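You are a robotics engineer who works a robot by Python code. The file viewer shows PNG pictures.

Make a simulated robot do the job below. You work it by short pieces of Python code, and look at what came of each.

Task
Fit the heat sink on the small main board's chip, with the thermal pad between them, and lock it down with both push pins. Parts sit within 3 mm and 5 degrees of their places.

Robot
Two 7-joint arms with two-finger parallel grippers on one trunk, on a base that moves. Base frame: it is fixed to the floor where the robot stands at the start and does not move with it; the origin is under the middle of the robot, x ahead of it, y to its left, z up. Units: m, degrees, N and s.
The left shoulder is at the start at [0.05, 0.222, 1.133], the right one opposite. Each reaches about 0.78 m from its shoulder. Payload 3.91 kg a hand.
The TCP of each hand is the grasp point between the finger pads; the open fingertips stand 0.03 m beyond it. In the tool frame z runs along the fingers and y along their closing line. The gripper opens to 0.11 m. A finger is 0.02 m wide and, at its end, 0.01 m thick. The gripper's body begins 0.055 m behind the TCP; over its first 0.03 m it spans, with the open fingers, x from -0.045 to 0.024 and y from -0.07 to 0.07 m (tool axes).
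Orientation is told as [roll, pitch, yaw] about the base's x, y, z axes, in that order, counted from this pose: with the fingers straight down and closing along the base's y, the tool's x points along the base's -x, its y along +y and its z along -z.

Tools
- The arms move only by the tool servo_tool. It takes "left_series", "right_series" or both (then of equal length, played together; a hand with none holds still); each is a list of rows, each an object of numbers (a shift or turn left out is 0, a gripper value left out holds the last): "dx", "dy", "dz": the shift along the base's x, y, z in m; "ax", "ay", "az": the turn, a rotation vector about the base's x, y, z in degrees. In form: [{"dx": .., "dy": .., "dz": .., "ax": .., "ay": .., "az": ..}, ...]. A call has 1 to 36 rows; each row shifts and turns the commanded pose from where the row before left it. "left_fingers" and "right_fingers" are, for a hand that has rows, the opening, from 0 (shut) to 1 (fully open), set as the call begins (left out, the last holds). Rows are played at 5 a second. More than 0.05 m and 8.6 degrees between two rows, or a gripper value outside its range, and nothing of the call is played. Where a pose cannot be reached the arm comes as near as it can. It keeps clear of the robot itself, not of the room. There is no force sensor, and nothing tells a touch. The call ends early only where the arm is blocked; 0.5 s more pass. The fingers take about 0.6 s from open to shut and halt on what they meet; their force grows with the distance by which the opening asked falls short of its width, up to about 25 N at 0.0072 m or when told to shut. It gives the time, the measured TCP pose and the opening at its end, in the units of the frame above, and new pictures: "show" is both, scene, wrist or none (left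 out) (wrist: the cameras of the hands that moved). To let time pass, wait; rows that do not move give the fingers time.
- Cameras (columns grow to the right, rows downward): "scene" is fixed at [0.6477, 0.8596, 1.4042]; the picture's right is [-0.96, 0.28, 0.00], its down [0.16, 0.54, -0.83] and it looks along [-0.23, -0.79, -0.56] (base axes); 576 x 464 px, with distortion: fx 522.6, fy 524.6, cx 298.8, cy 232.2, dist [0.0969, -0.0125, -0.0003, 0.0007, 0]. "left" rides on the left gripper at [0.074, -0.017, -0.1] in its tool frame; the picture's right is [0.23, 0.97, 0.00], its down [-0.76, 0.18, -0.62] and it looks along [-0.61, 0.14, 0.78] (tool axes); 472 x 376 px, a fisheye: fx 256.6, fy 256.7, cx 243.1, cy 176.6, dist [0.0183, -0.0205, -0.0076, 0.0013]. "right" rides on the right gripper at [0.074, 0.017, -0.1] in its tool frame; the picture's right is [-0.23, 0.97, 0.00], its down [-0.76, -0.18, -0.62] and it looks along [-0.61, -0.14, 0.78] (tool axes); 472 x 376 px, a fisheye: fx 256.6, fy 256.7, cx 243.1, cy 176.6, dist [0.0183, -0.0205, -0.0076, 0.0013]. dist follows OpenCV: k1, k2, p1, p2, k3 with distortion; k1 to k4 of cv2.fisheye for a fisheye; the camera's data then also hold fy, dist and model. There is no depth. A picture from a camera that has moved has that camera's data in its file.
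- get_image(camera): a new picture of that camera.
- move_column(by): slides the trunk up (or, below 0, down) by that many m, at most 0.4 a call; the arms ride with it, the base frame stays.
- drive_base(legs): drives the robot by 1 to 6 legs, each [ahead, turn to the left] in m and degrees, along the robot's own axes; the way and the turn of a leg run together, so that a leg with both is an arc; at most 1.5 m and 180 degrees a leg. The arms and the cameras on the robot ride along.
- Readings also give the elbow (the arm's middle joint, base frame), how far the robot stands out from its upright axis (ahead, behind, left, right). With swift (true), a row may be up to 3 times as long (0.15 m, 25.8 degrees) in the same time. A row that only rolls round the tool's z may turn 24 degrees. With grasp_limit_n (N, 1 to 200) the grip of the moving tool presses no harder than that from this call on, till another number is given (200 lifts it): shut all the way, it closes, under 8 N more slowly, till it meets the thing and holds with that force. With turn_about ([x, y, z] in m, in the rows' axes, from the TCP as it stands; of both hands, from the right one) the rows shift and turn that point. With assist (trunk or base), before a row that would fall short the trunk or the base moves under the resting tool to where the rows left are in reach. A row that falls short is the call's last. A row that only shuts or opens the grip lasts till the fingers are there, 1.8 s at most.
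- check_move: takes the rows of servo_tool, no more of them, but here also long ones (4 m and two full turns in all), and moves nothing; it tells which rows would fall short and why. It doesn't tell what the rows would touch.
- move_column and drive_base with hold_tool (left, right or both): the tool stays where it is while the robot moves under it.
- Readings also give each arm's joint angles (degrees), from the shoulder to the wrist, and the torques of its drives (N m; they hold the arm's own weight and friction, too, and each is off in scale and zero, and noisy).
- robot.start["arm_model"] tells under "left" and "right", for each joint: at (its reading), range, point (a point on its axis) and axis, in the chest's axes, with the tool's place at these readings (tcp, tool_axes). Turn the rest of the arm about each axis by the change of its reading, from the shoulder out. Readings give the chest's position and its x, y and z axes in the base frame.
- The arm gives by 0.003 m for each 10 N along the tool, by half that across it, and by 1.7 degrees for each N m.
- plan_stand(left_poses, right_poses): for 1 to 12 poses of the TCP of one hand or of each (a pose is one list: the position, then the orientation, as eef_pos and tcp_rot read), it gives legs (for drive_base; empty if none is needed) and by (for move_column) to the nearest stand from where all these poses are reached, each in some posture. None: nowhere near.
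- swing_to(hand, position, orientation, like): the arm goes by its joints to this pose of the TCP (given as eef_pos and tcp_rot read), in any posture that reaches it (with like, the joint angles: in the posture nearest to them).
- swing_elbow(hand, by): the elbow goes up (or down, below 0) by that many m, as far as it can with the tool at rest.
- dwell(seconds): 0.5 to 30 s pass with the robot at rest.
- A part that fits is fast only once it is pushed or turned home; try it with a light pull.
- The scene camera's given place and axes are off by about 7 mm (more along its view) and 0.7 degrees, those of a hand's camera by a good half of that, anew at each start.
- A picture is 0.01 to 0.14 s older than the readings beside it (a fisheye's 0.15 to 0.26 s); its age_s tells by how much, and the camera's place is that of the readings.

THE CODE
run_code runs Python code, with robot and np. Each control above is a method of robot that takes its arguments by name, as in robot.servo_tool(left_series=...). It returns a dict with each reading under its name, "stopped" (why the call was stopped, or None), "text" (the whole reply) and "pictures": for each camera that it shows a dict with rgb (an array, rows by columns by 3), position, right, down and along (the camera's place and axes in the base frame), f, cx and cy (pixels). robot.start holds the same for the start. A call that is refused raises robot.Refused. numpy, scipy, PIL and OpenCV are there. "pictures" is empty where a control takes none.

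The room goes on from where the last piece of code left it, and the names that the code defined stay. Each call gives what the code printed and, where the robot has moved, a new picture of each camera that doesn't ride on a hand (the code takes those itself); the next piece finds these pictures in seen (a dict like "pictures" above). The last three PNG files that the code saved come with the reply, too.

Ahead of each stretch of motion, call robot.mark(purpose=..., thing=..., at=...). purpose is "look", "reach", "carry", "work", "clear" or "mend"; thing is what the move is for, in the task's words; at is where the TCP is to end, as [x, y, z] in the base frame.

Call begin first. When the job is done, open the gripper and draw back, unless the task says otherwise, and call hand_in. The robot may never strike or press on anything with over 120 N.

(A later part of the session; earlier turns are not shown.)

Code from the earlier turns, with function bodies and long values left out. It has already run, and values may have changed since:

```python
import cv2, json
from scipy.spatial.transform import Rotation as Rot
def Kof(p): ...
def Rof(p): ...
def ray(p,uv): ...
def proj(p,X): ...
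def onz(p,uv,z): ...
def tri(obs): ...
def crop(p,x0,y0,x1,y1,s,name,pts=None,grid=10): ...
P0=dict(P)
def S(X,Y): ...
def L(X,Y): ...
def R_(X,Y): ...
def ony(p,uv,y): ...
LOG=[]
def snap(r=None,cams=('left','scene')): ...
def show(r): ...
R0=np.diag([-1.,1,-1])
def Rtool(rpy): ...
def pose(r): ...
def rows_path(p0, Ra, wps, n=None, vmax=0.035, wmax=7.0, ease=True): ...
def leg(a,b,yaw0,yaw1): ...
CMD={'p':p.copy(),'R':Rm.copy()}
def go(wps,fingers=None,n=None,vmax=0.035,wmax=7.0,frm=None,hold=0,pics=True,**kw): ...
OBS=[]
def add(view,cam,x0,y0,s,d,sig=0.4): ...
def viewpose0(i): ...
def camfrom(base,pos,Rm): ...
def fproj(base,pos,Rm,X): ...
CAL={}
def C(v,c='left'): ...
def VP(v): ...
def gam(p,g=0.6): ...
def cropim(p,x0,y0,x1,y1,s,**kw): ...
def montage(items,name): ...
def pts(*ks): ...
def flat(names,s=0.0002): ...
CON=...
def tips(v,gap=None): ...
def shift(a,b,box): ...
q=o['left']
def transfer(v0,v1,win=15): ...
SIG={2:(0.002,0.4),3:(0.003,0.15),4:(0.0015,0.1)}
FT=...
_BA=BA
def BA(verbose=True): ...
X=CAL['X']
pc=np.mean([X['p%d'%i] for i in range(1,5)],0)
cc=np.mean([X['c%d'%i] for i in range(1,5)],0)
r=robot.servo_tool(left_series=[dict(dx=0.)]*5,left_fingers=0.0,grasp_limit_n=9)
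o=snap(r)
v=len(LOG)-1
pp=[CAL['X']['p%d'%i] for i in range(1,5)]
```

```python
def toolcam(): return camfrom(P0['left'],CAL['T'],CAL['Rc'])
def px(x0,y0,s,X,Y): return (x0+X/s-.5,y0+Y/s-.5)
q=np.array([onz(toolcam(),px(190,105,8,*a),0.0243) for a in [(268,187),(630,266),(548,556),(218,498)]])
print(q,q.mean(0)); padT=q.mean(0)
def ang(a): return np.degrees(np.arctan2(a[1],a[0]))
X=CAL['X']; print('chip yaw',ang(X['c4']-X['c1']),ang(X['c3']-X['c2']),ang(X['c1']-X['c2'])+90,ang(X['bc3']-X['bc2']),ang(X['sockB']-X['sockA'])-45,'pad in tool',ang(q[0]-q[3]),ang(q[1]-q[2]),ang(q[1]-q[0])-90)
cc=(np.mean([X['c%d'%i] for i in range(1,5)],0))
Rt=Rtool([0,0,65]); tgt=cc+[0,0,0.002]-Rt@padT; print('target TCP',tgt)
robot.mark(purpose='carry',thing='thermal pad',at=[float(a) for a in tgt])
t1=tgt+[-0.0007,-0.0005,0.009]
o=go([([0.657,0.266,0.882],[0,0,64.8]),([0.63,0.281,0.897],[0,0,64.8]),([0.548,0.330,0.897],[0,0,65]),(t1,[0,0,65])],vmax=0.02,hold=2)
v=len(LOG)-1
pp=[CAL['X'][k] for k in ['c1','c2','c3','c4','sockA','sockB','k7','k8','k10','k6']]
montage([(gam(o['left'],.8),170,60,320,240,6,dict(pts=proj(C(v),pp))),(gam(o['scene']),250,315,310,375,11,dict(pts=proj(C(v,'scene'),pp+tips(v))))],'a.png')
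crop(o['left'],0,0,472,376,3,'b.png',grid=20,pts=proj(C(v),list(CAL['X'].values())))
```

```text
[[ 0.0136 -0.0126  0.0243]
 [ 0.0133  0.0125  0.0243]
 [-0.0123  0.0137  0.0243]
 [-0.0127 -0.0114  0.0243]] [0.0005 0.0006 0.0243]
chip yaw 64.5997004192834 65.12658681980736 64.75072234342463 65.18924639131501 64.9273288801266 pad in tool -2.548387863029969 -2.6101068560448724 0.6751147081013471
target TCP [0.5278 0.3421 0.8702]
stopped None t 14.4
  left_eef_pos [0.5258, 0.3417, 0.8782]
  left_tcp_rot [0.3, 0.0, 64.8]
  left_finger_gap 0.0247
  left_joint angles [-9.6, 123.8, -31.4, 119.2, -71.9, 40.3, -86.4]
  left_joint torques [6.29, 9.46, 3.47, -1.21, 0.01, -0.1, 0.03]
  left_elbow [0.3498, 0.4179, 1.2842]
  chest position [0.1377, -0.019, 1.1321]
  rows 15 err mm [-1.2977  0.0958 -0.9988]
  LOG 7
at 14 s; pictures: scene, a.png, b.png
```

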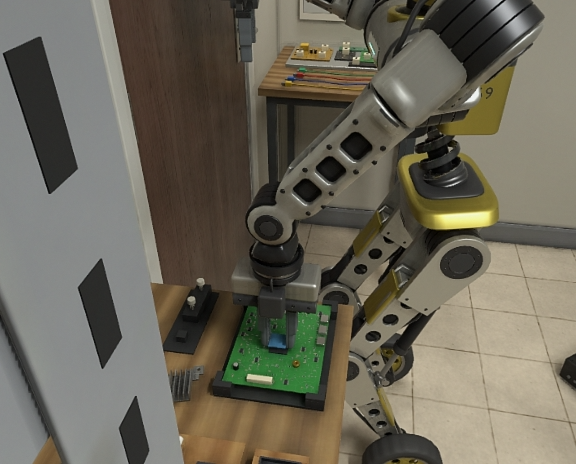

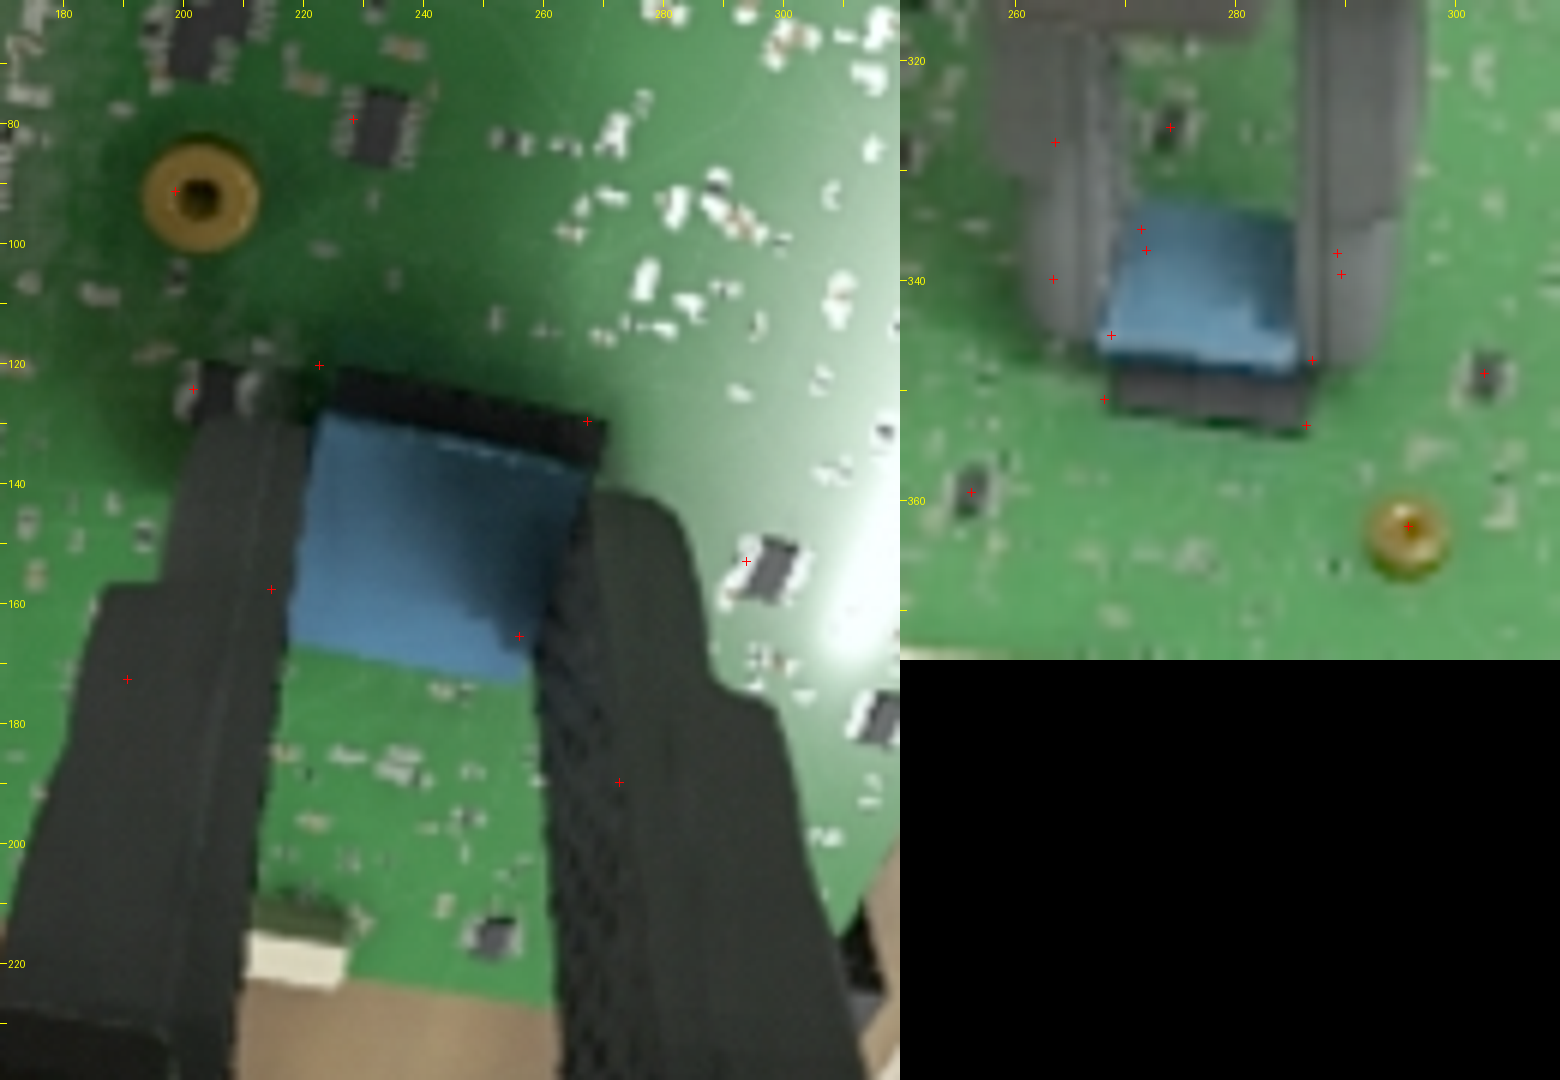

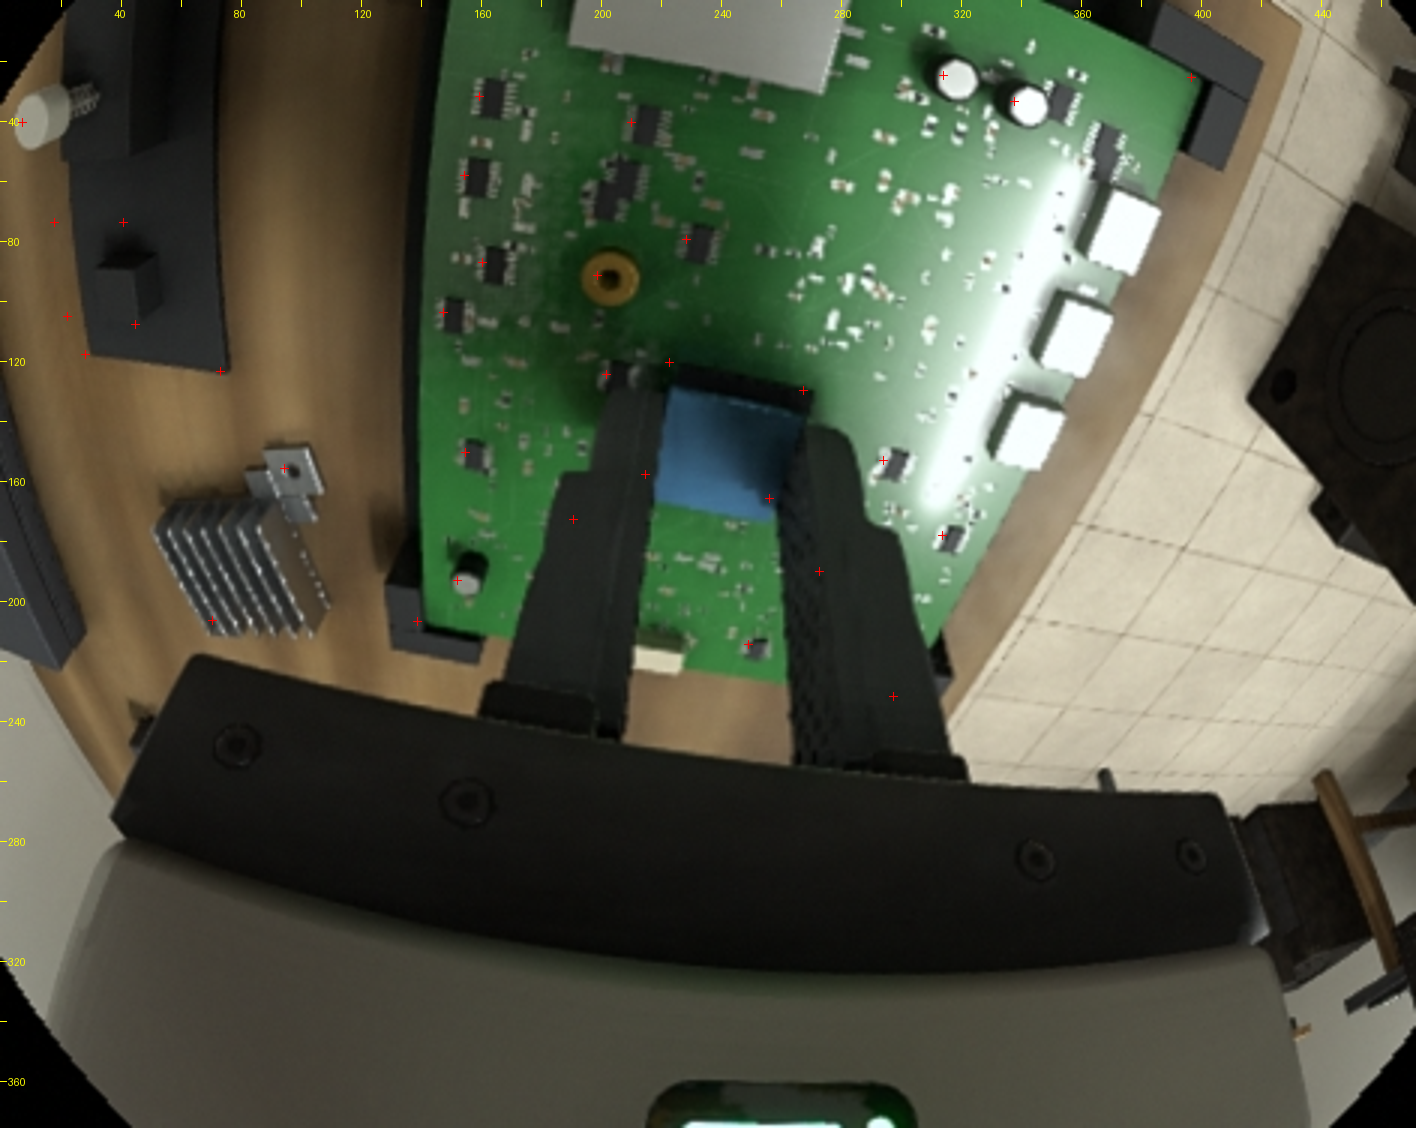

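```python
add(7,'left',0,0,3,dict(k1=(493,99),k2=(478,178),k3=(495,266),k4=(454,316),k5=(475,455),k9=(646,125),k11=(952,539),capA=(958,79),capB=(1029,106),capC=(467,583),ear1=(294,472),m3=(229,373),m4=(88,356),bc2=(1200,82)),sig=0.5)
add(7,'left',170,60,6,dict(sockA=(200,199),k8=(379,128),k10=(770,570),k12=(494,937),c2=(607,425)),sig=0.35)
FT+=[(7,'scene',(-1,-1,.0247),px(250,315,11,1100-900,340),.7),(7,'scene',(-1,1,.0247),px(250,315,11,1305-900,366),.6),(7,'left',(1,1,.0247),px(170,60,6,594,490),.4),(7,'left',(1,-1,.0247),px(170,60,6,310,426),.4)]
SIG[7]=(0.0015,0.15)
for i in (0,1,5,6): SIG[i]=(0.001,0.12)
BA(); X=CAL['X']; cc=np.mean([X['c%d'%i] for i in range(1,5)],0); sm=(X['sockA']+X['sockB'])/2
p,Rm=VP(7); print('chip',cc,sm,X['k7'],'TCP',p,Rot.from_matrix(Rm@R0).as_euler('xyz',degrees=True),CAL['zt'])
zp=CAL['zt']-0.0032
q=np.array([onz(toolcam(),px(170,60,6,*a),zp) for a in [(322,412),(598,468),(533,684),(287,642)]]); print(q,q.mean(0))
padW=p+Rm@q.mean(0); print('pad',padW,'to chip',cc-padW)
print('pad by scene',[onz(C(7,'scene'),px(250,315,11,a-900,b),padW[2]) for a,b in [(1140,197),(1098,345),(1300,362)]],[p+Rm@a for a in q])
```

```text
hand [ 5.23  0.32  3.66  0.15 -0.53 -0.09] sd [0.38 0.31 2.37 0.1  0.11 0.12]
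scene [ 2.05 -1.27  4.28  0.49  0.36  0.02] sd [3.01 2.39 3.46 0.21 0.2  0.17]
tip [-0.57  1.02 -2.25] [0.14 0.14 2.38]
dv [[-0.24 -0.19  0.42 -0.04 -0.    0.05]
 [ 0.72  0.48 -0.34  0.05 -0.02  0.02]
 [-2.14 -0.26  1.02 -0.07  0.01 -0.36]
 [-0.49 -0.25  3.77  0.01  0.01 -0.02]
 [-0.47  0.12 -0.06  0.04  0.02 -0.03]
 [-0.41  0.1  -0.52  0.04 -0.04  0.01]
 [-0.   -0.    0.   -0.   -0.   -0.  ]
 [ 1.62 -0.68 -0.6  -0.06 -0.01 -0.02]]
(0, 'scene') rms 0.24 []
(2, 'left') rms 0.28 [('bc1', [0.8, 0.5])]
(1, 'left') rms 0.30 []
(0, 'left') rms 0.36 []
(3, 'left') rms 0.30 [('m4', [0.9, 0.3])]
(4, 'left') rms 0.21 []
(5, 'left') rms 0.28 []
(7, 'left') rms 0.32 [('m4', [0.8, 0.0])]
(0, 'left') rms 0.27 [('FT(1, -1)', [0.0, -0.3])]
(0, 'left') rms 1.03 [('FT(-1, -1)', [-0.1, 1.0])]
(1, 'left') rms 1.74 [('FT(1, 1)', [-1.7, 0.4])]
(1, 'left') rms 0.16 [('FT(-1, 1)', [-0.1, 0.1])]
(2, 'left') rms 0.05 [('FT(1, -1)', [0.0, 0.1])]
(2, 'left') rms 0.77 [('FT(1, 1)', [0.8, -0.0])]
(2, 'left') rms 0.40 [('FT(-1, 1)', [0.1, -0.4])]
(3, 'left') rms 0.67 [('FT(1, -1)', [0.7, 0.1])]
(3, 'left') rms 0.83 [('FT(1, 1)', [0.7, -0.4])]
(3, 'left') rms 0.53 [('FT(-1, 1)', [0.1, -0.5])]
(5, 'scene') rms 0.33 [('FT(-1, -1)', [-0.3, -0.2])]
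(5, 'scene') rms 0.20 [('FT(1, -1)', [0.0, 0.2])]
(5, 'scene') rms 0.11 [('FT(-1, 1)', [0.1, 0.0])]
(7, 'scene') rms 0.56 [('FT(-1, -1)', [-0.5, -0.2])]
(7, 'scene') rms 0.74 [('FT(-1, 1)', [-0.7, -0.2])]
(7, 'left') rms 1.01 [('FT(1, 1)', [-1.0, -0.3])]
(7, 'left') rms 0.85 [('FT(1, -1)', [-0.3, 0.8])]
chip [0.5268 0.3419 0.8439] [0.5267 0.3423 0.8458] [0.5458 0.3248 0.8423] TCP [0.5285 0.3407 0.8779] [ 0.1677  0.0207 64.6925] 0.027745758786673014
[[ 0.0134 -0.0126  0.0245]
 [ 0.0135  0.0129  0.0245]
 [-0.012   0.0137  0.0245]
 [-0.0125 -0.0112  0.0245]] [0.0006 0.0007 0.0245]
pad [0.5275 0.3404 0.8534] to chip [-0.0008  0.0014 -0.0095]
pad by scene [array([0.5337, 0.324 , 0.8534]), array([0.5449, 0.3478, 0.8534]), array([0.5206, 0.3575, 0.8534])] [array([0.5341, 0.3232, 0.8533]), array([0.511 , 0.334 , 0.8534]), array([0.5212, 0.3574, 0.8534]), array([0.5439, 0.3472, 0.8533])]
at 14 s; pictures: none, as the robot has not moved
```

```python
t2=CMD['p']+[-0.0008,0.0016,-0.0075]
o=go([(t2,[0,0,65.2])],n=3,hold=2); v=len(LOG)-1
transfer(7,v,21); SIG[v]=(0.0015,0.15); BA(False); X=CAL['X']
cc=np.mean([X['c%d'%i] for i in range(1,5)],0); p,Rm=VP(v); padT=q.mean(0); print('TCP',p,'pad to chip',cc-(p+Rm@padT))
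pp=[CAL['X'][k] for k in ['c1','c2','c3','c4','sockA','sockB','k7','k8','k10','k6']]
montage([(gam(o['left'],.6),180,80,310,210,7,dict(pts=proj(C(v),pp))),(gam(o['scene']),250,315,310,375,11,dict(pts=proj(C(v,'scene'),pp+tips(v))))],'a.png')
```

```text
stopped None t 15.5
  left_eef_pos [0.5269, 0.3432, 0.8724]
  left_tcp_rot [0.2, -0.1, 65.3]
  left_finger_gap 0.0247
  left_joint angles [-11.5, 123.8, -31.2, 118.8, -72.1, 38.6, -85.9]
  left_joint torques [5.37, 8.31, 2.49, -1.3, -0.05, -0.02, -0.02]
  left_elbow [0.3559, 0.4131, 1.2824]
  chest position [0.1375, -0.0194, 1.134]
  rows 5 err mm [ 0.6023 -0.0042  0.7012]
  LOG 8
TCP [0.5276 0.342  0.8723] pad to chip [ 0.      0.0003 -0.0037]
at 16 s; pictures: scene, a.png
```

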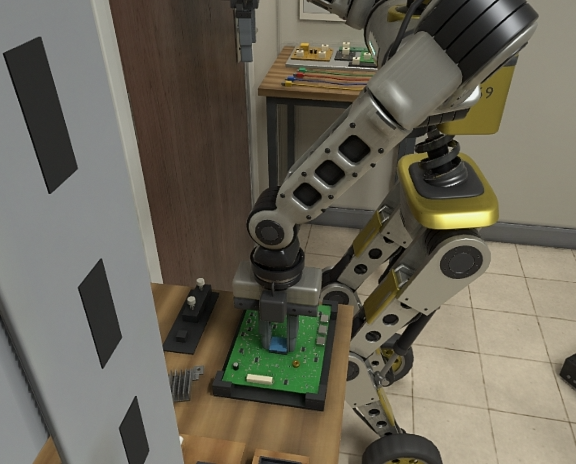

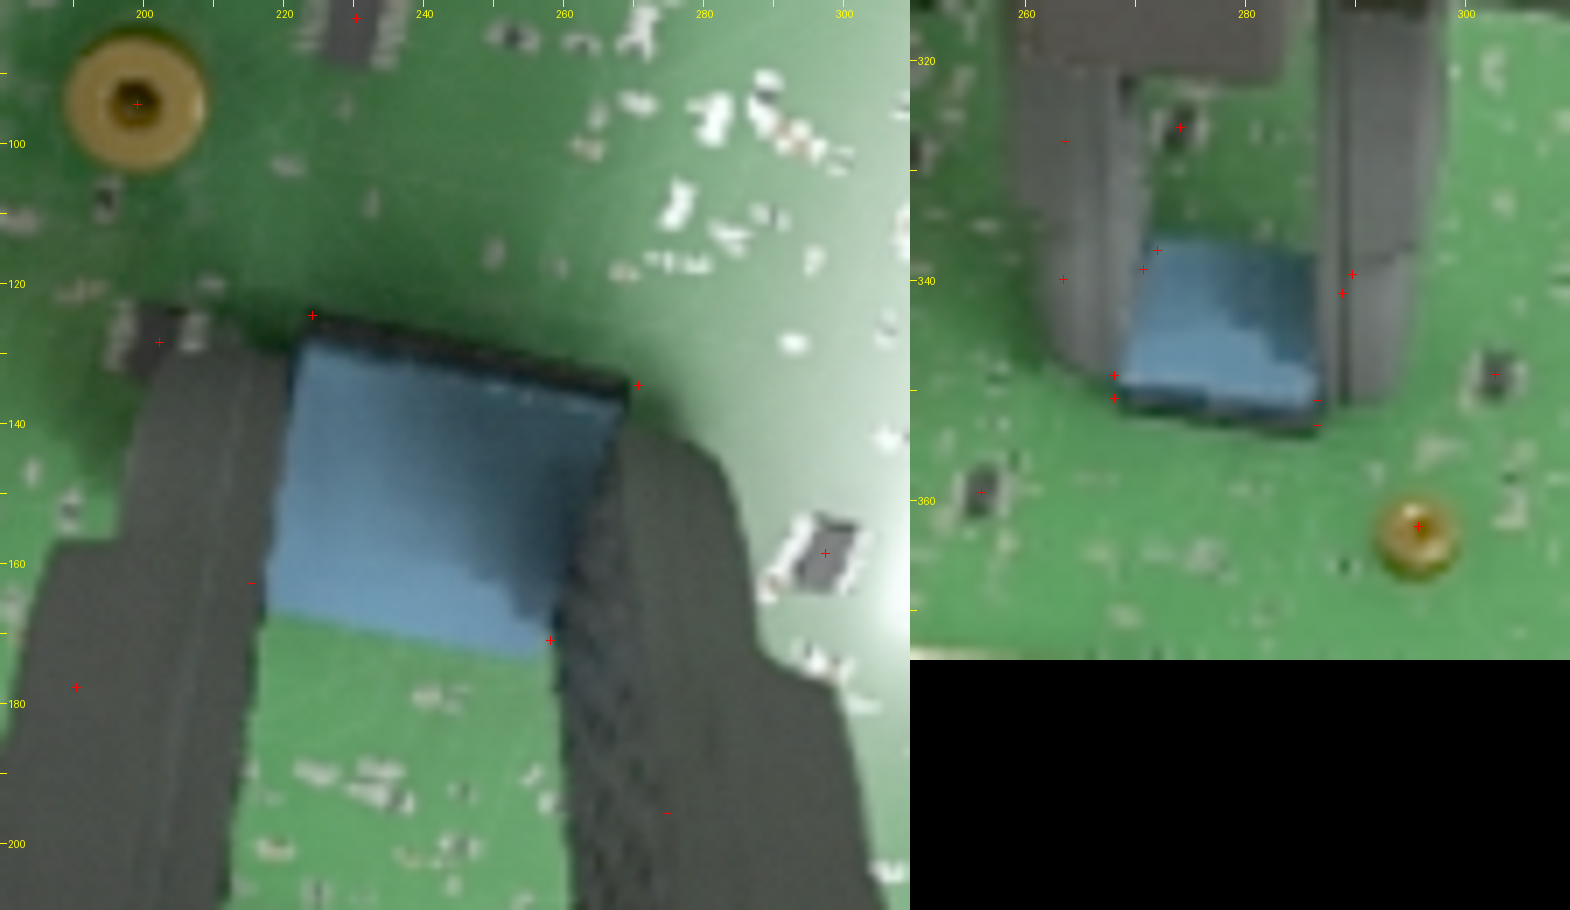

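```python
robot.mark(purpose='clear',thing='thermal pad',at=[float(a) for a in CMD['p']])
r=robot.servo_tool(left_series=[dict(dx=0.)]*3,left_fingers=0.30); show(r)
o=snap(r); v=len(LOG)-1; transfer(v-1,v,15); SIG[v]=(0.0015,0.15); 
montage([(gam(o['left'],.6),180,80,310,210,7,dict(pts=proj(C(v-1),pp))),(gam(o['scene']),250,315,310,375,11,dict(pts=proj(C(v,'scene'),pp)))],'a.png')
montage([(gam(LOG[7]['left'],.7),40,135,120,225,10),(gam(LOG[7]['left'],.7),0,10,50,70,12)],'b.png')
```

```text
stopped None t 16.5
  left_eef_pos [0.5261, 0.3424, 0.8711]
  left_tcp_rot [0.2, -0.1, 65.3]
  left_finger_gap 0.0335
  left_joint angles [-11.7, 123.7, -31.1, 118.9, -72.3, 38.5, -85.7]
  left_joint torques [5.66, 8.61, 3.25, -1.46, 0.04, -0.06, 0.02]
  left_elbow [0.3535, 0.4141, 1.2839]
  chest position [0.1377, -0.0192, 1.1339]
at 17 s; pictures: scene, a.png, b.png
```

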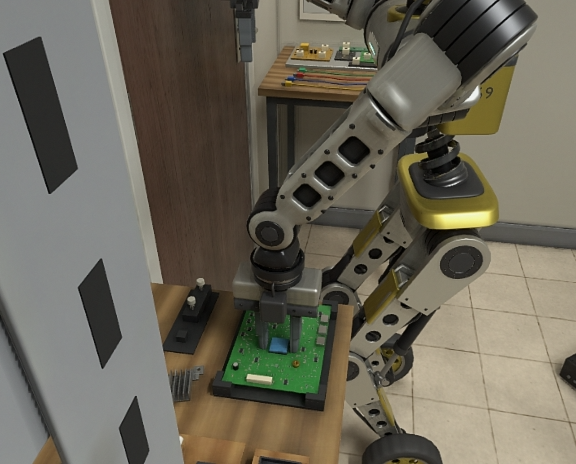

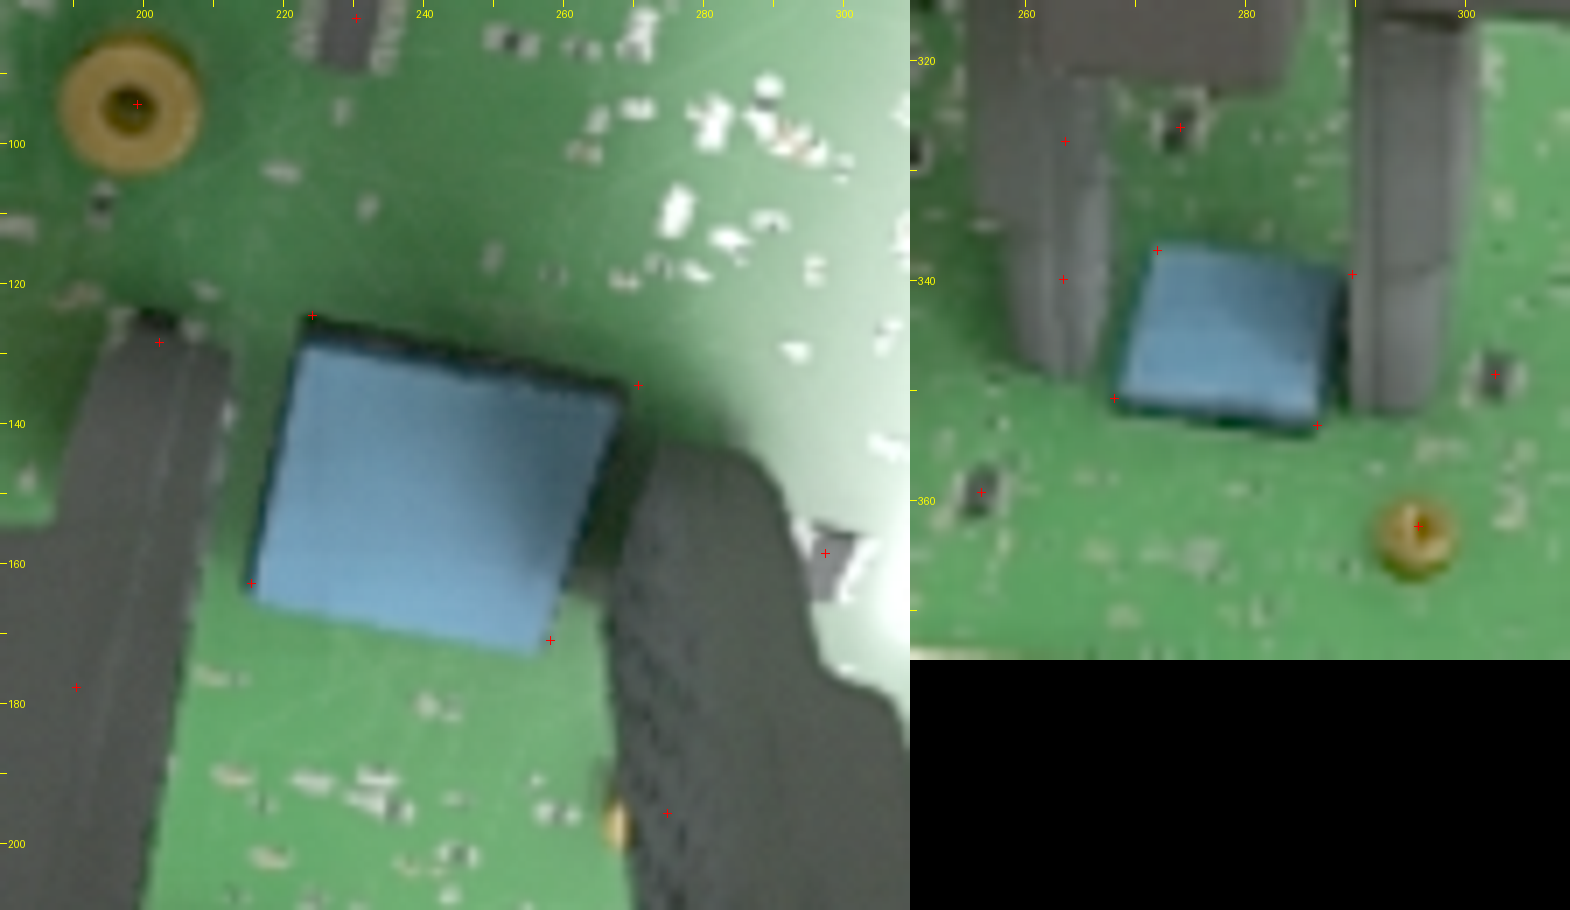

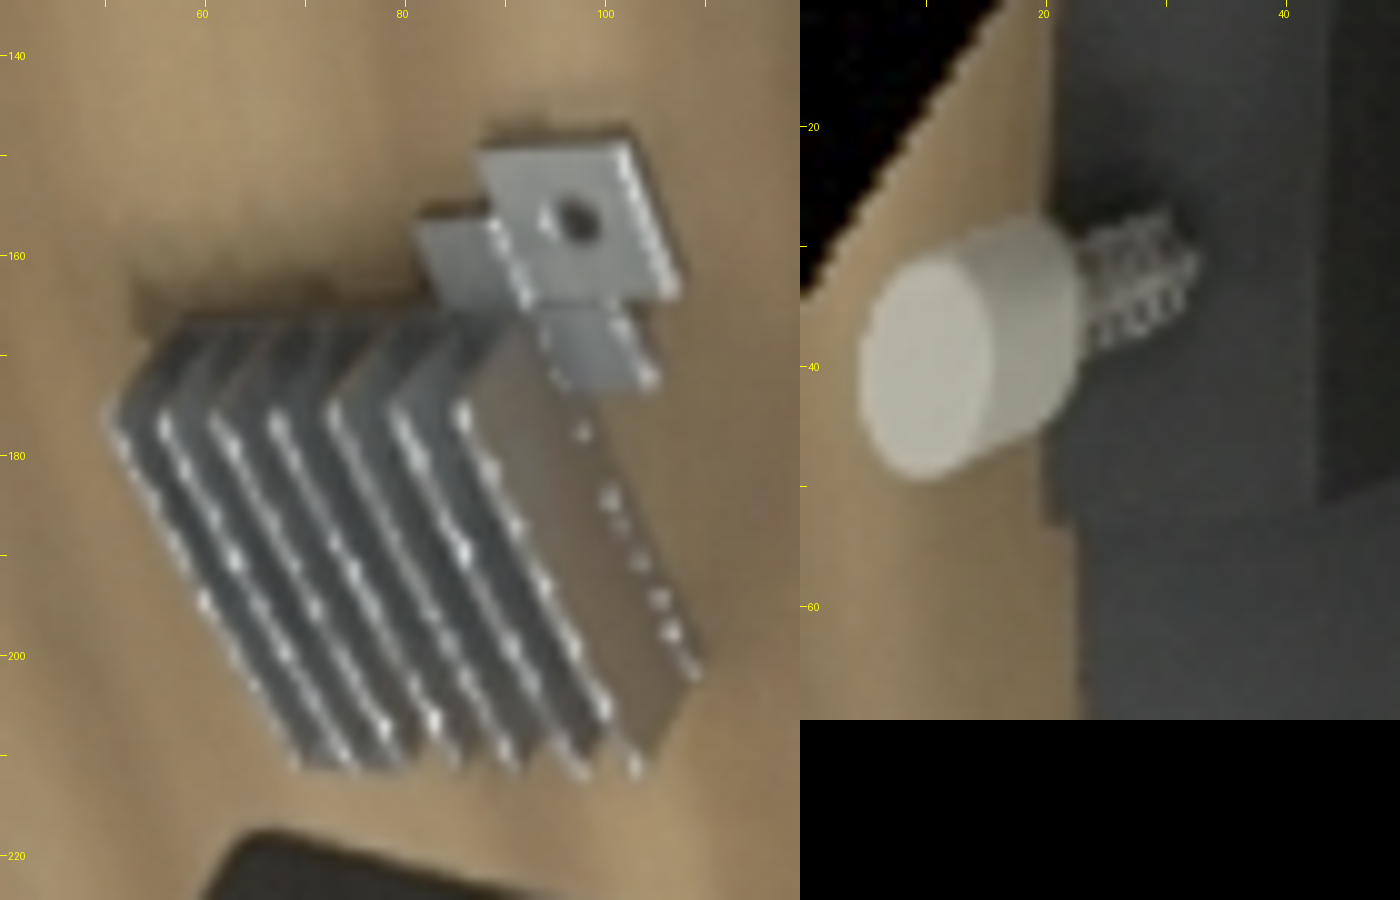

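```python
add(3,'left',200,185,12,dict(f1n=(258,380),f7n=(852,372),f7f=(828,738)),sig=0.6)
add(7,'left',40,135,10,dict(f7n=(462,405),f7f=(637,772),f1n=(108,408),f1f=(298,770),ear1=(576,220)),sig=0.6)
add(2,'left',170,0,7,dict(f7n=(597,1155),f7f=(607,1355),f1n=(336,1165)),sig=0.6)
BA(False); X=CAL['X']; pts('f1n','f7n','f7f','ear1','ear2','m3','pin1','pin2','sockA','sockB','c1','k7')
sc_=(X['ear1']+X['ear2'])/2; print(sc_,ang(X['ear2']-X['ear1']),ang(X['f7f']-X['f7n']),np.linalg.norm(X['ear2']-X['ear1']))
print('f1f',onz(C(7),px(40,135,10,298,770),X['f7f'][2]))
# pad as it lies
zc=X['c1'][2]+0.002
qq=np.array([onz(C(9),px(180,80,7,*a),zc) for a in [(303,346),(626,408),(538,659),(249,601)]]); print(qq,qq.mean(0),np.mean([X['c%d'%i] for i in range(1,5)],0),ang(qq[3]-qq[0]),ang(qq[2]-qq[1]))
```

```text
f1n [0.6927 0.3353 0.838 ] [0.9 1.  2.6]
f7n [0.6531 0.3436 0.8379] [0.8 0.9 2.6]
f7f [0.6606 0.3835 0.8392] [0.8 1.1 2.6]
ear1 [0.6432 0.3369 0.8255] [0.7 0.7 2.5]
ear2 [0.7105 0.3832 0.8255] [0.9 1.  2.5]
m3 [0.6471 0.3055 0.8249] [0.6 0.6 2.5]
pin1 [0.6192 0.1871 0.8612] [0.7 0.7 2.5]
pin2 [0.6383 0.2273 0.8612] [0.6 0.6 2.5]
sockA [0.5409 0.3038 0.8461] [0.6 0.5 2.5]
sockB [0.5127 0.3811 0.8461] [0.6 0.7 2.5]
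c1 [0.533  0.3246 0.8439] [0.6 0.6 2.5]
k7 [0.5459 0.325  0.8426] [0.6 0.6 2.5]
[0.6769 0.36   0.8255] 34.55338547868808 79.40193571811146 0.08175177221011237
f1f [0.7006 0.377  0.8392]
[[0.5336 0.3255 0.8459]
 [0.5102 0.3359 0.8459]
 [0.5213 0.3593 0.8459]
 [0.5441 0.3482 0.8459]] [0.5273 0.3422 0.8459] [0.5265 0.3424 0.844 ] 65.22620025917463 64.68420810484918
at 17 s; pictures: none, as the robot has not moved
```

```python
robot.mark(purpose='reach',thing='heat sink',at=[0.6769,0.360,0.857])
c0=CMD['p'].copy()
o=go([(c0+[0.002,0,0.018],[0,0,65.5]),([0.56,0.346,0.903],[0,0,68]),([0.655,0.358,0.900],[0,0,78]),([0.6762,0.360,0.878],[0,0,79.5])],fingers=0.52,vmax=0.025,hold=2,grasp_limit_n=20); v=len(LOG)-1
pp=[CAL['X'][k] for k in ['ear1','ear2','f1n','f7n','f7f']]
montage([(gam(o['left'],.8),170,70,320,220,6,dict(pts=proj(C(v),pp))),(gam(o['scene']),150,350,210,410,10,dict(pts=proj(C(v,'scene'),pp+tips(v))))],'a.png')
crop(o['left'],0,0,472,376,3,'b.png',grid=20,pts=proj(C(v),list(CAL['X'].values())))
```

```text
stopped None t 19.0
  left_eef_pos [0.6772, 0.359, 0.8755]
  left_tcp_rot [0.1, -0.1, 79.3]
  left_finger_gap 0.0575
  left_joint angles [-47.9, 123.0, 7.9, 81.0, -55.1, 53.7, -89.5]
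  left_joint torques [11.03, 6.28, 3.76, -2.53, -0.05, -0.15, 0.07]
  left_elbow [0.4391, 0.3894, 1.2273]
  chest position [0.1377, -0.0192, 1.1339]
  rows 12 err mm [ 1.  -1.  -2.5]
  LOG 10
at 19 s; pictures: scene, a.png, b.png
```

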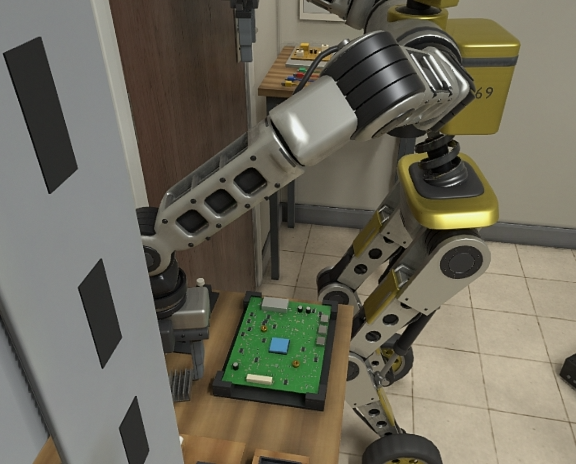

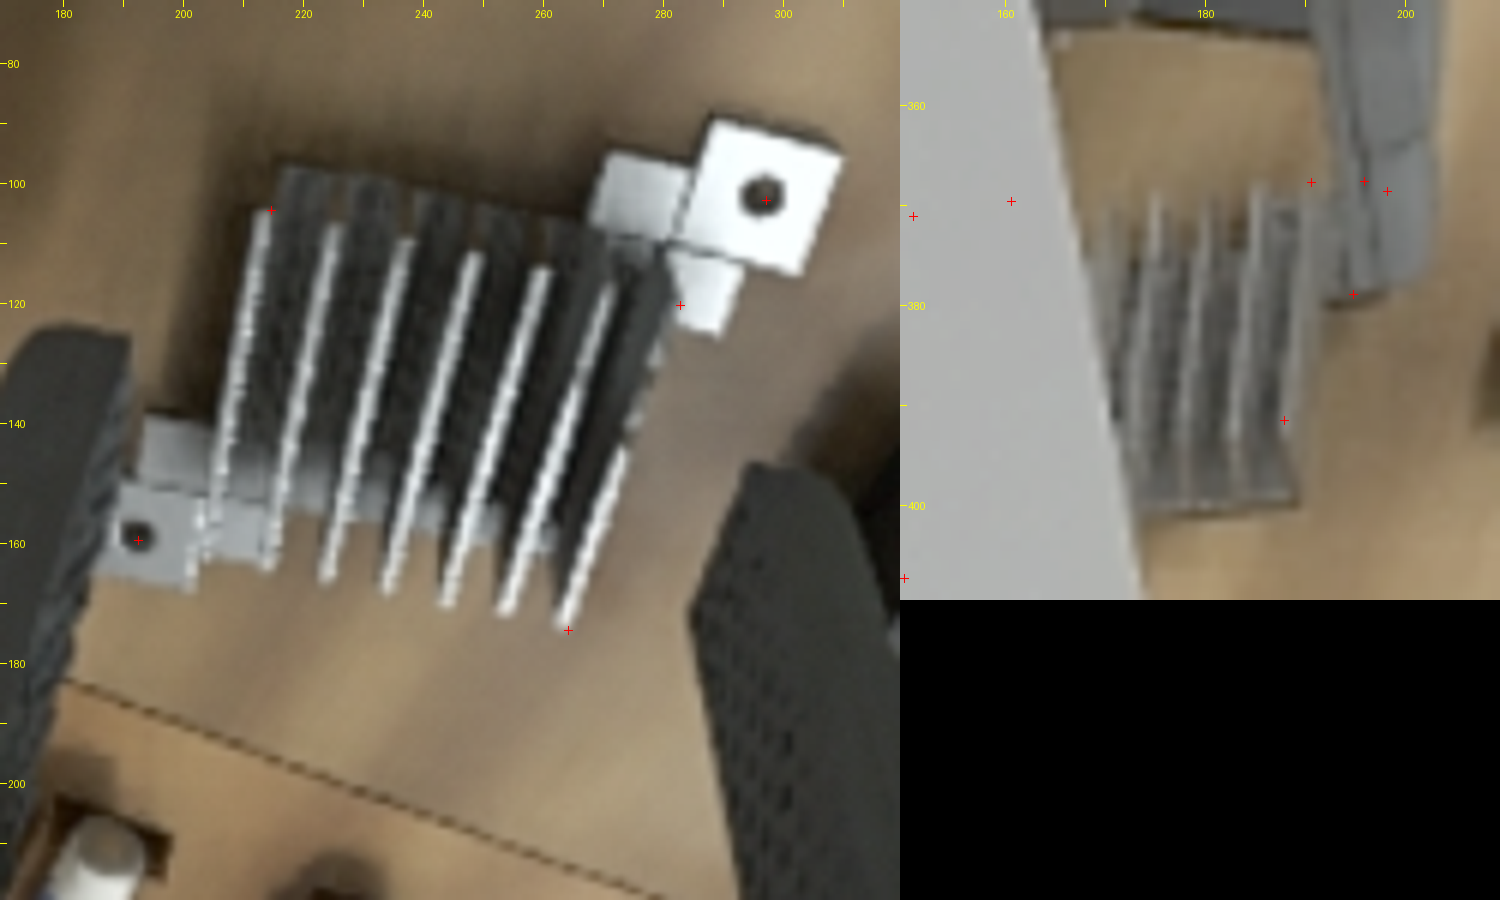

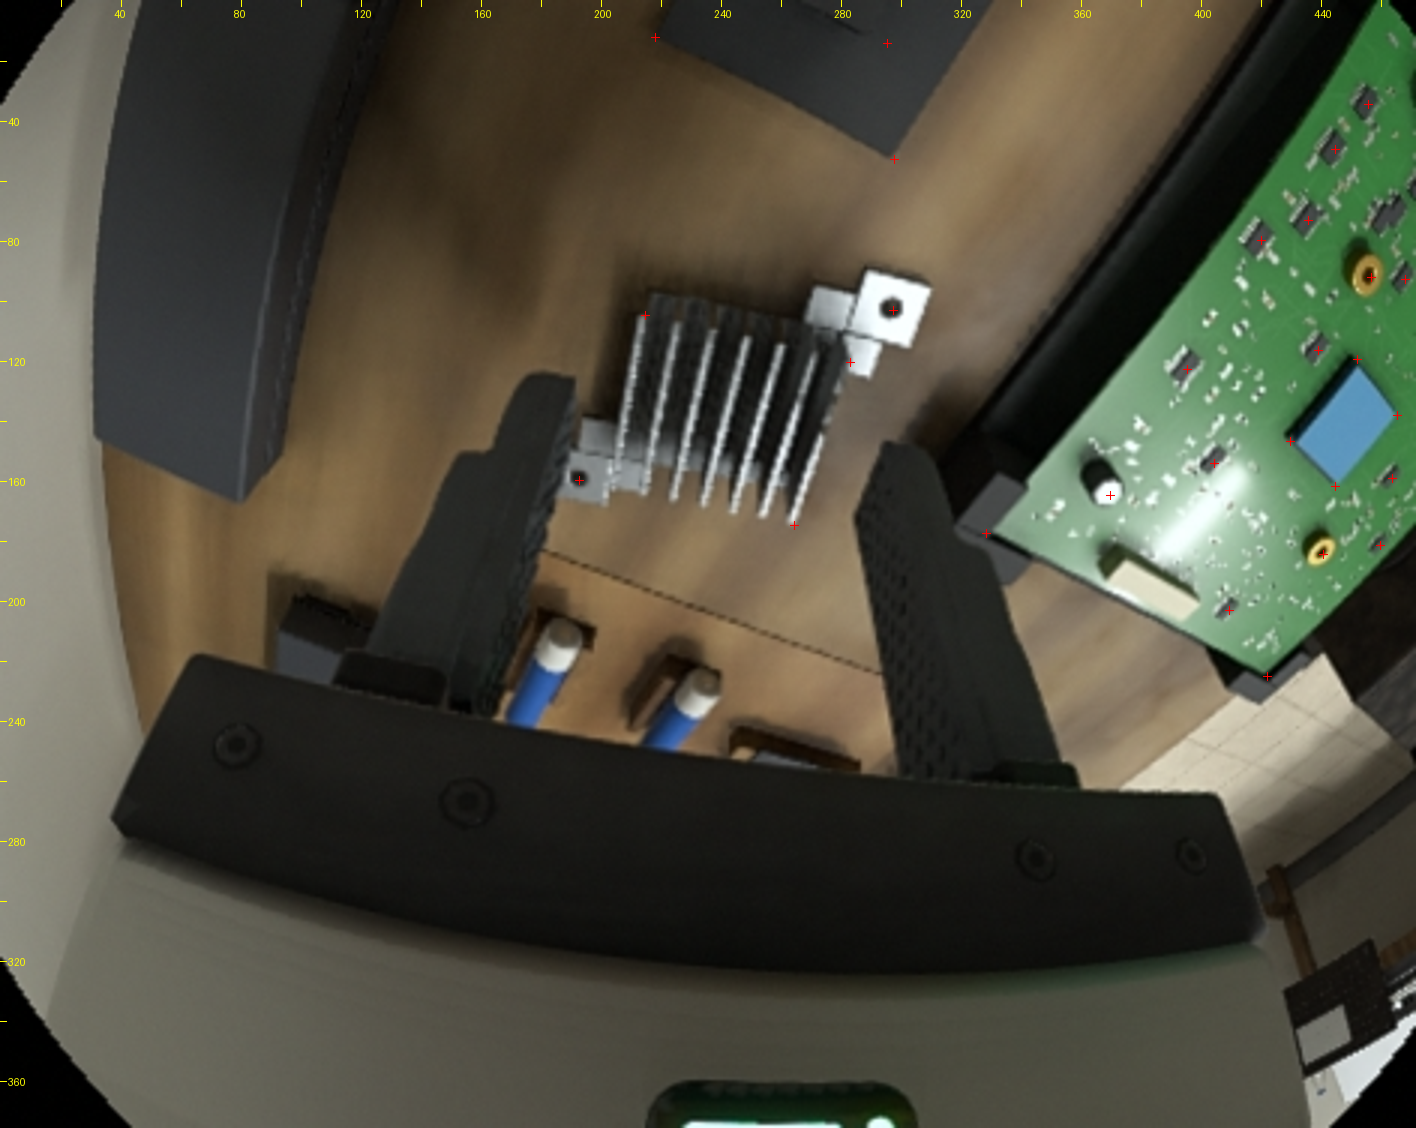

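```python
add(10,'left',170,70,6,dict(ear1=(762,195),ear2=(138,537),f1n=(263,210),f7f=(562,628),e1a=(712,117),e1b=(845,154),e1c=(802,277),e1d=(666,241)),sig=0.35)
add(7,'left',40,135,10,dict(e1a=(476,147),e1b=(628,143),e1c=(683,299),e1d=(525,305)),sig=0.5)
add(2,'left',170,0,7,dict(e1a=(592,1026),e1b=(686,1023),e1c=(689,1098),e1d=(595,1103)),sig=0.5)
add(10,'left',0,0,3,dict(m3=(891,158),m4=(652,37),k1=(1365,101),k2=(1331,147),k3=(1306,218),k4=(1257,238),k5=(1185,367),k6=(1213,460),k7=(1316,348),k12=(1227,608),sockA=(1368,275),sockB=(1322,551),capC=(1108,492)),sig=0.6)
SIG[10]=(0.0015,0.15); CON[5]=flat(['ear1','ear2','e1a','e1b','e1c','e1d']); CON.append(flat(['f1n','f7n','f7f']))
BA(False); X=CAL['X']; pts('f1n','f7n','f7f','ear1','ear2','e1a','e1b','e1c','e1d','m3')
sc_=(X['ear1']+X['ear2'])/2; print(sc_,ang(X['ear2']-X['ear1']),np.linalg.norm(X['ear2']-X['ear1']))
p,Rm=VP(10); print('TCP',p,Rot.from_matrix(Rm@R0).as_euler('xyz',degrees=True),'sink in tool',Rm.T@(sc_-p),'fins',Rm.T@((X['f1n']+X['f7f'])/2-p),CAL['zt'])
```

```text
f1n [0.693  0.3355 0.838 ] [0.7 0.7 2.5]
f7n [0.653  0.3434 0.838 ] [0.7 0.8 2.5]
f7f [0.6608 0.3845 0.8381] [0.6 0.8 2.5]
ear1 [0.6432 0.3368 0.8253] [0.6 0.6 2.5]
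ear2 [0.7105 0.3832 0.8252] [0.7 0.8 2.5]
e1a [0.6494 0.3285 0.8252] [0.6 0.6 2.5]
e1b [0.635  0.3315 0.8252] [0.6 0.6 2.5]
e1c [0.6375 0.3458 0.8253] [0.6 0.6 2.5]
e1d [0.6526 0.3427 0.8253] [0.6 0.6 2.5]
m3 [0.6472 0.3054 0.8248] [0.6 0.6 2.5]
[0.6768 0.36   0.8253] 34.63616972602741 0.08174568133158205
TCP [0.6767 0.3586 0.8765] [ 0.0945 -0.1271 79.1939] sink in tool [-0.0012  0.0001  0.0513] fins [-0.0013 -0.      0.0385] 0.027716601897142406
at 19 s; pictures: none, as the robot has not moved
```

```python
t=CMD['p']+[0.0001,0.0014,-0.0198]
r=go([(t,[0,0,79.9])],n=4,hold=1,pics=False)
r=robot.servo_tool(left_series=[dict(dx=0.)]*3,left_fingers=0.0,grasp_limit_n=18); show(r)
o=snap(r); v=len(LOG)-1
pp=[CAL['X'][k] for k in ['ear1','ear2','f1n','f7n','f7f']]
montage([(gam(o['left'],.8),170,80,330,220,6,dict(pts=proj(C(v),pp))),(gam(o['scene']),150,350,210,410,10,dict(pts=proj(C(v,'scene'),pp+tips(v))))],'a.png')
print(v,VP(v)[0])
```

```text
stopped None t 20.3
  left_eef_pos [0.677, 0.3622, 0.8567]
  left_tcp_rot [0.2, -0.3, 79.8]
  left_finger_gap 0.0575
  left_joint angles [-52.4, 123.1, 9.3, 79.5, -54.6, 51.4, -89.8]
  left_joint torques [10.61, 5.89, 3.9, -2.92, 0.04, -0.14, -0.02]
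  left_elbow [0.446, 0.3856, 1.219]
  chest position [0.1378, -0.0192, 1.1339]
  rows 5 err mm [ 0.7  0.8 -1.5]
stopped None t 21.7
  left_eef_pos [0.6771, 0.3622, 0.8566]
  left_tcp_rot [0.2, -0.3, 79.8]
  left_finger_gap 0.0412
  left_joint angles [-52.4, 123.1, 9.3, 79.5, -54.6, 51.4, -89.8]
  left_joint torques [10.59, 6.41, 3.81, -2.65, 0.05, -0.03, 0.02]
  left_elbow [0.4488, 0.3859, 1.2196]
  chest position [0.1378, -0.0192, 1.1339]
11 [0.6774 0.3612 0.8565]
at 22 s; pictures: scene, a.png
```

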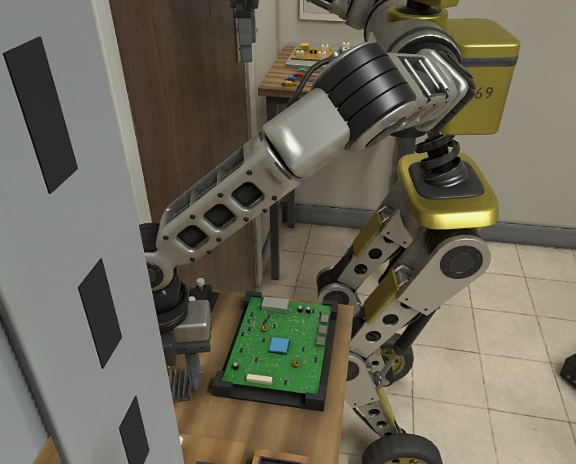

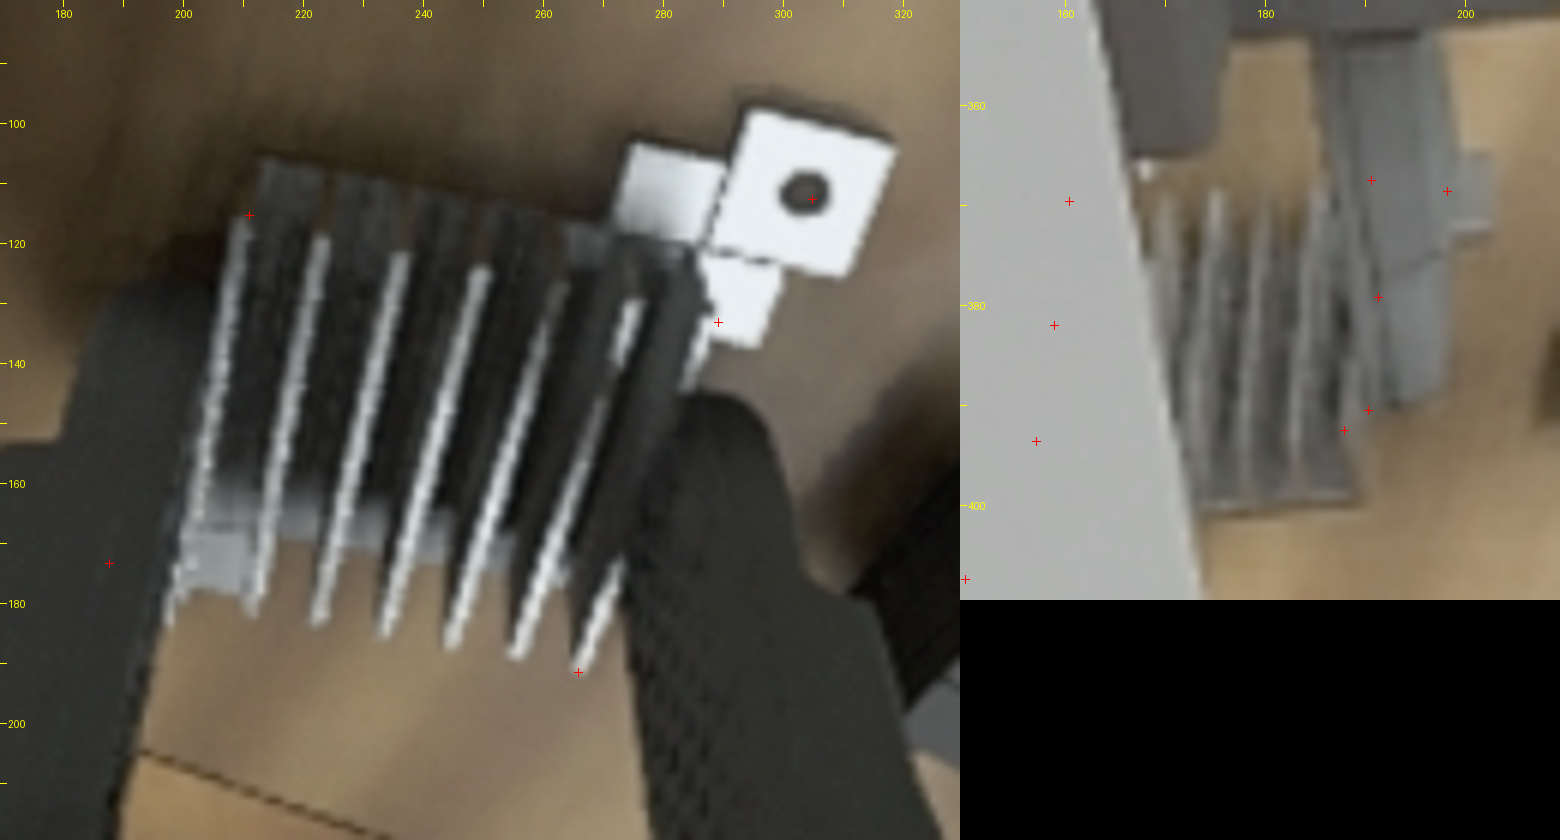

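```python
ze=0.0312; zf=0.0185
tc=toolcam()
e1=onz(tc,px(170,80,6,805,193),ze); print('ear1 in tool',e1)
ec=np.array([onz(tc,px(170,80,6,*a),ze) for a in [(750,107),(899,149),(847,279),(701,245)]]); print(ec,ec.mean(0))
fn=np.array([onz(tc,px(170,80,6,*a),zf) for a in [(241,217),(321,236),(401,252),(482,267),(559,283),(634,300)]])
ff=np.array([onz(tc,px(170,80,6,*a),zf) for a in [(168,626),(251,616),(316,628),(383,638),(450,650),(515,661),(579,674)]])
print(fn,ff)
sinkT=np.array([e1[0]-0.029,e1[1]-0.029,ze]); print(sinkT)
X=CAL['X']; sm=(X['sockA']+X['sockB'])/2; yawS=ang(X['sockB']-X['sockA'])+45; print(sm,yawS)
tgt=np.array([sm[0],sm[1],0.8489])-Rtool([0,0,yawS])@sinkT; print(tgt)
c0=CMD['p'].copy()
W=[(c0+[-0.001,0,0.022],[0,0,80]),([0.655,0.358,0.903],[0,0,92]),([0.545,0.344,0.905],[0,0,147]),(tgt+[0,0,0.010],[0,0,yawS])]
print(robot.check_move(left_series=rows_path(CMD['p'],CMD['R'],W,vmax=0.025))['text'])
robot.mark(purpose='carry',thing='heat sink',at=[float(a) for a in tgt])
o=go(W,vmax=0.025,hold=2); v=len(LOG)-1
pp=[CAL['X'][k] for k in ['c1','c2','c3','c4','sockA','sockB','k7','k8','k10','k6']]
montage([(gam(o['left'],.8),170,70,330,220,6,dict(pts=proj(C(v),pp))),(gam(o['scene']),245,310,315,380,9,dict(pts=proj(C(v,'scene'),pp)))],'a.png')
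crop(o['left'],0,0,472,376,3,'b.png',grid=20,pts=proj(C(v),list(CAL['X'].values())))
```

```text
ear1 in tool [0.0306 0.0283 0.0312]
[[0.0372 0.0206 0.0312]
 [0.0372 0.0353 0.0312]
 [0.0232 0.0354 0.0312]
 [0.0229 0.0207 0.0312]] [0.0301 0.028  0.0312]
[[ 0.0222 -0.0207  0.0185]
 [ 0.0219 -0.0139  0.0185]
 [ 0.0219 -0.0072  0.0185]
 [ 0.0221 -0.0003  0.0185]
 [ 0.0221  0.0064  0.0185]
 [ 0.0221  0.013   0.0185]] [[-0.0234 -0.021   0.0185]
 [-0.0202 -0.0131  0.0185]
 [-0.0202 -0.0065  0.0185]
 [-0.0199  0.0002  0.0185]
 [-0.0199  0.007   0.0185]
 [-0.0199  0.0137  0.0185]
 [-0.0201  0.0205  0.0185]]
[ 0.0016 -0.0007  0.0312]
[0.5268 0.3424 0.846 ] 155.08284556397052
[0.5251 0.3425 0.8801]
every row is in reach
stopped None t 25.5
  left_eef_pos [0.5253, 0.3425, 0.8893]
  left_tcp_rot [0.0, 0.0, 155.2]
  left_finger_gap 0.0412
  left_joint angles [-17.2, 135.1, -32.2, 119.8, -55.4, 30.1, -7.2]
  left_joint torques [6.96, 7.75, 2.03, -2.01, 0.01, 0.01, -0.05]
  left_elbow [0.3755, 0.3723, 1.3231]
  chest position [0.138, -0.0194, 1.1333]
  rows 18 err mm [ 0.1556  0.0467 -0.8   ]
  LOG 12
at 25 s; pictures: scene, a.png, b.png
```

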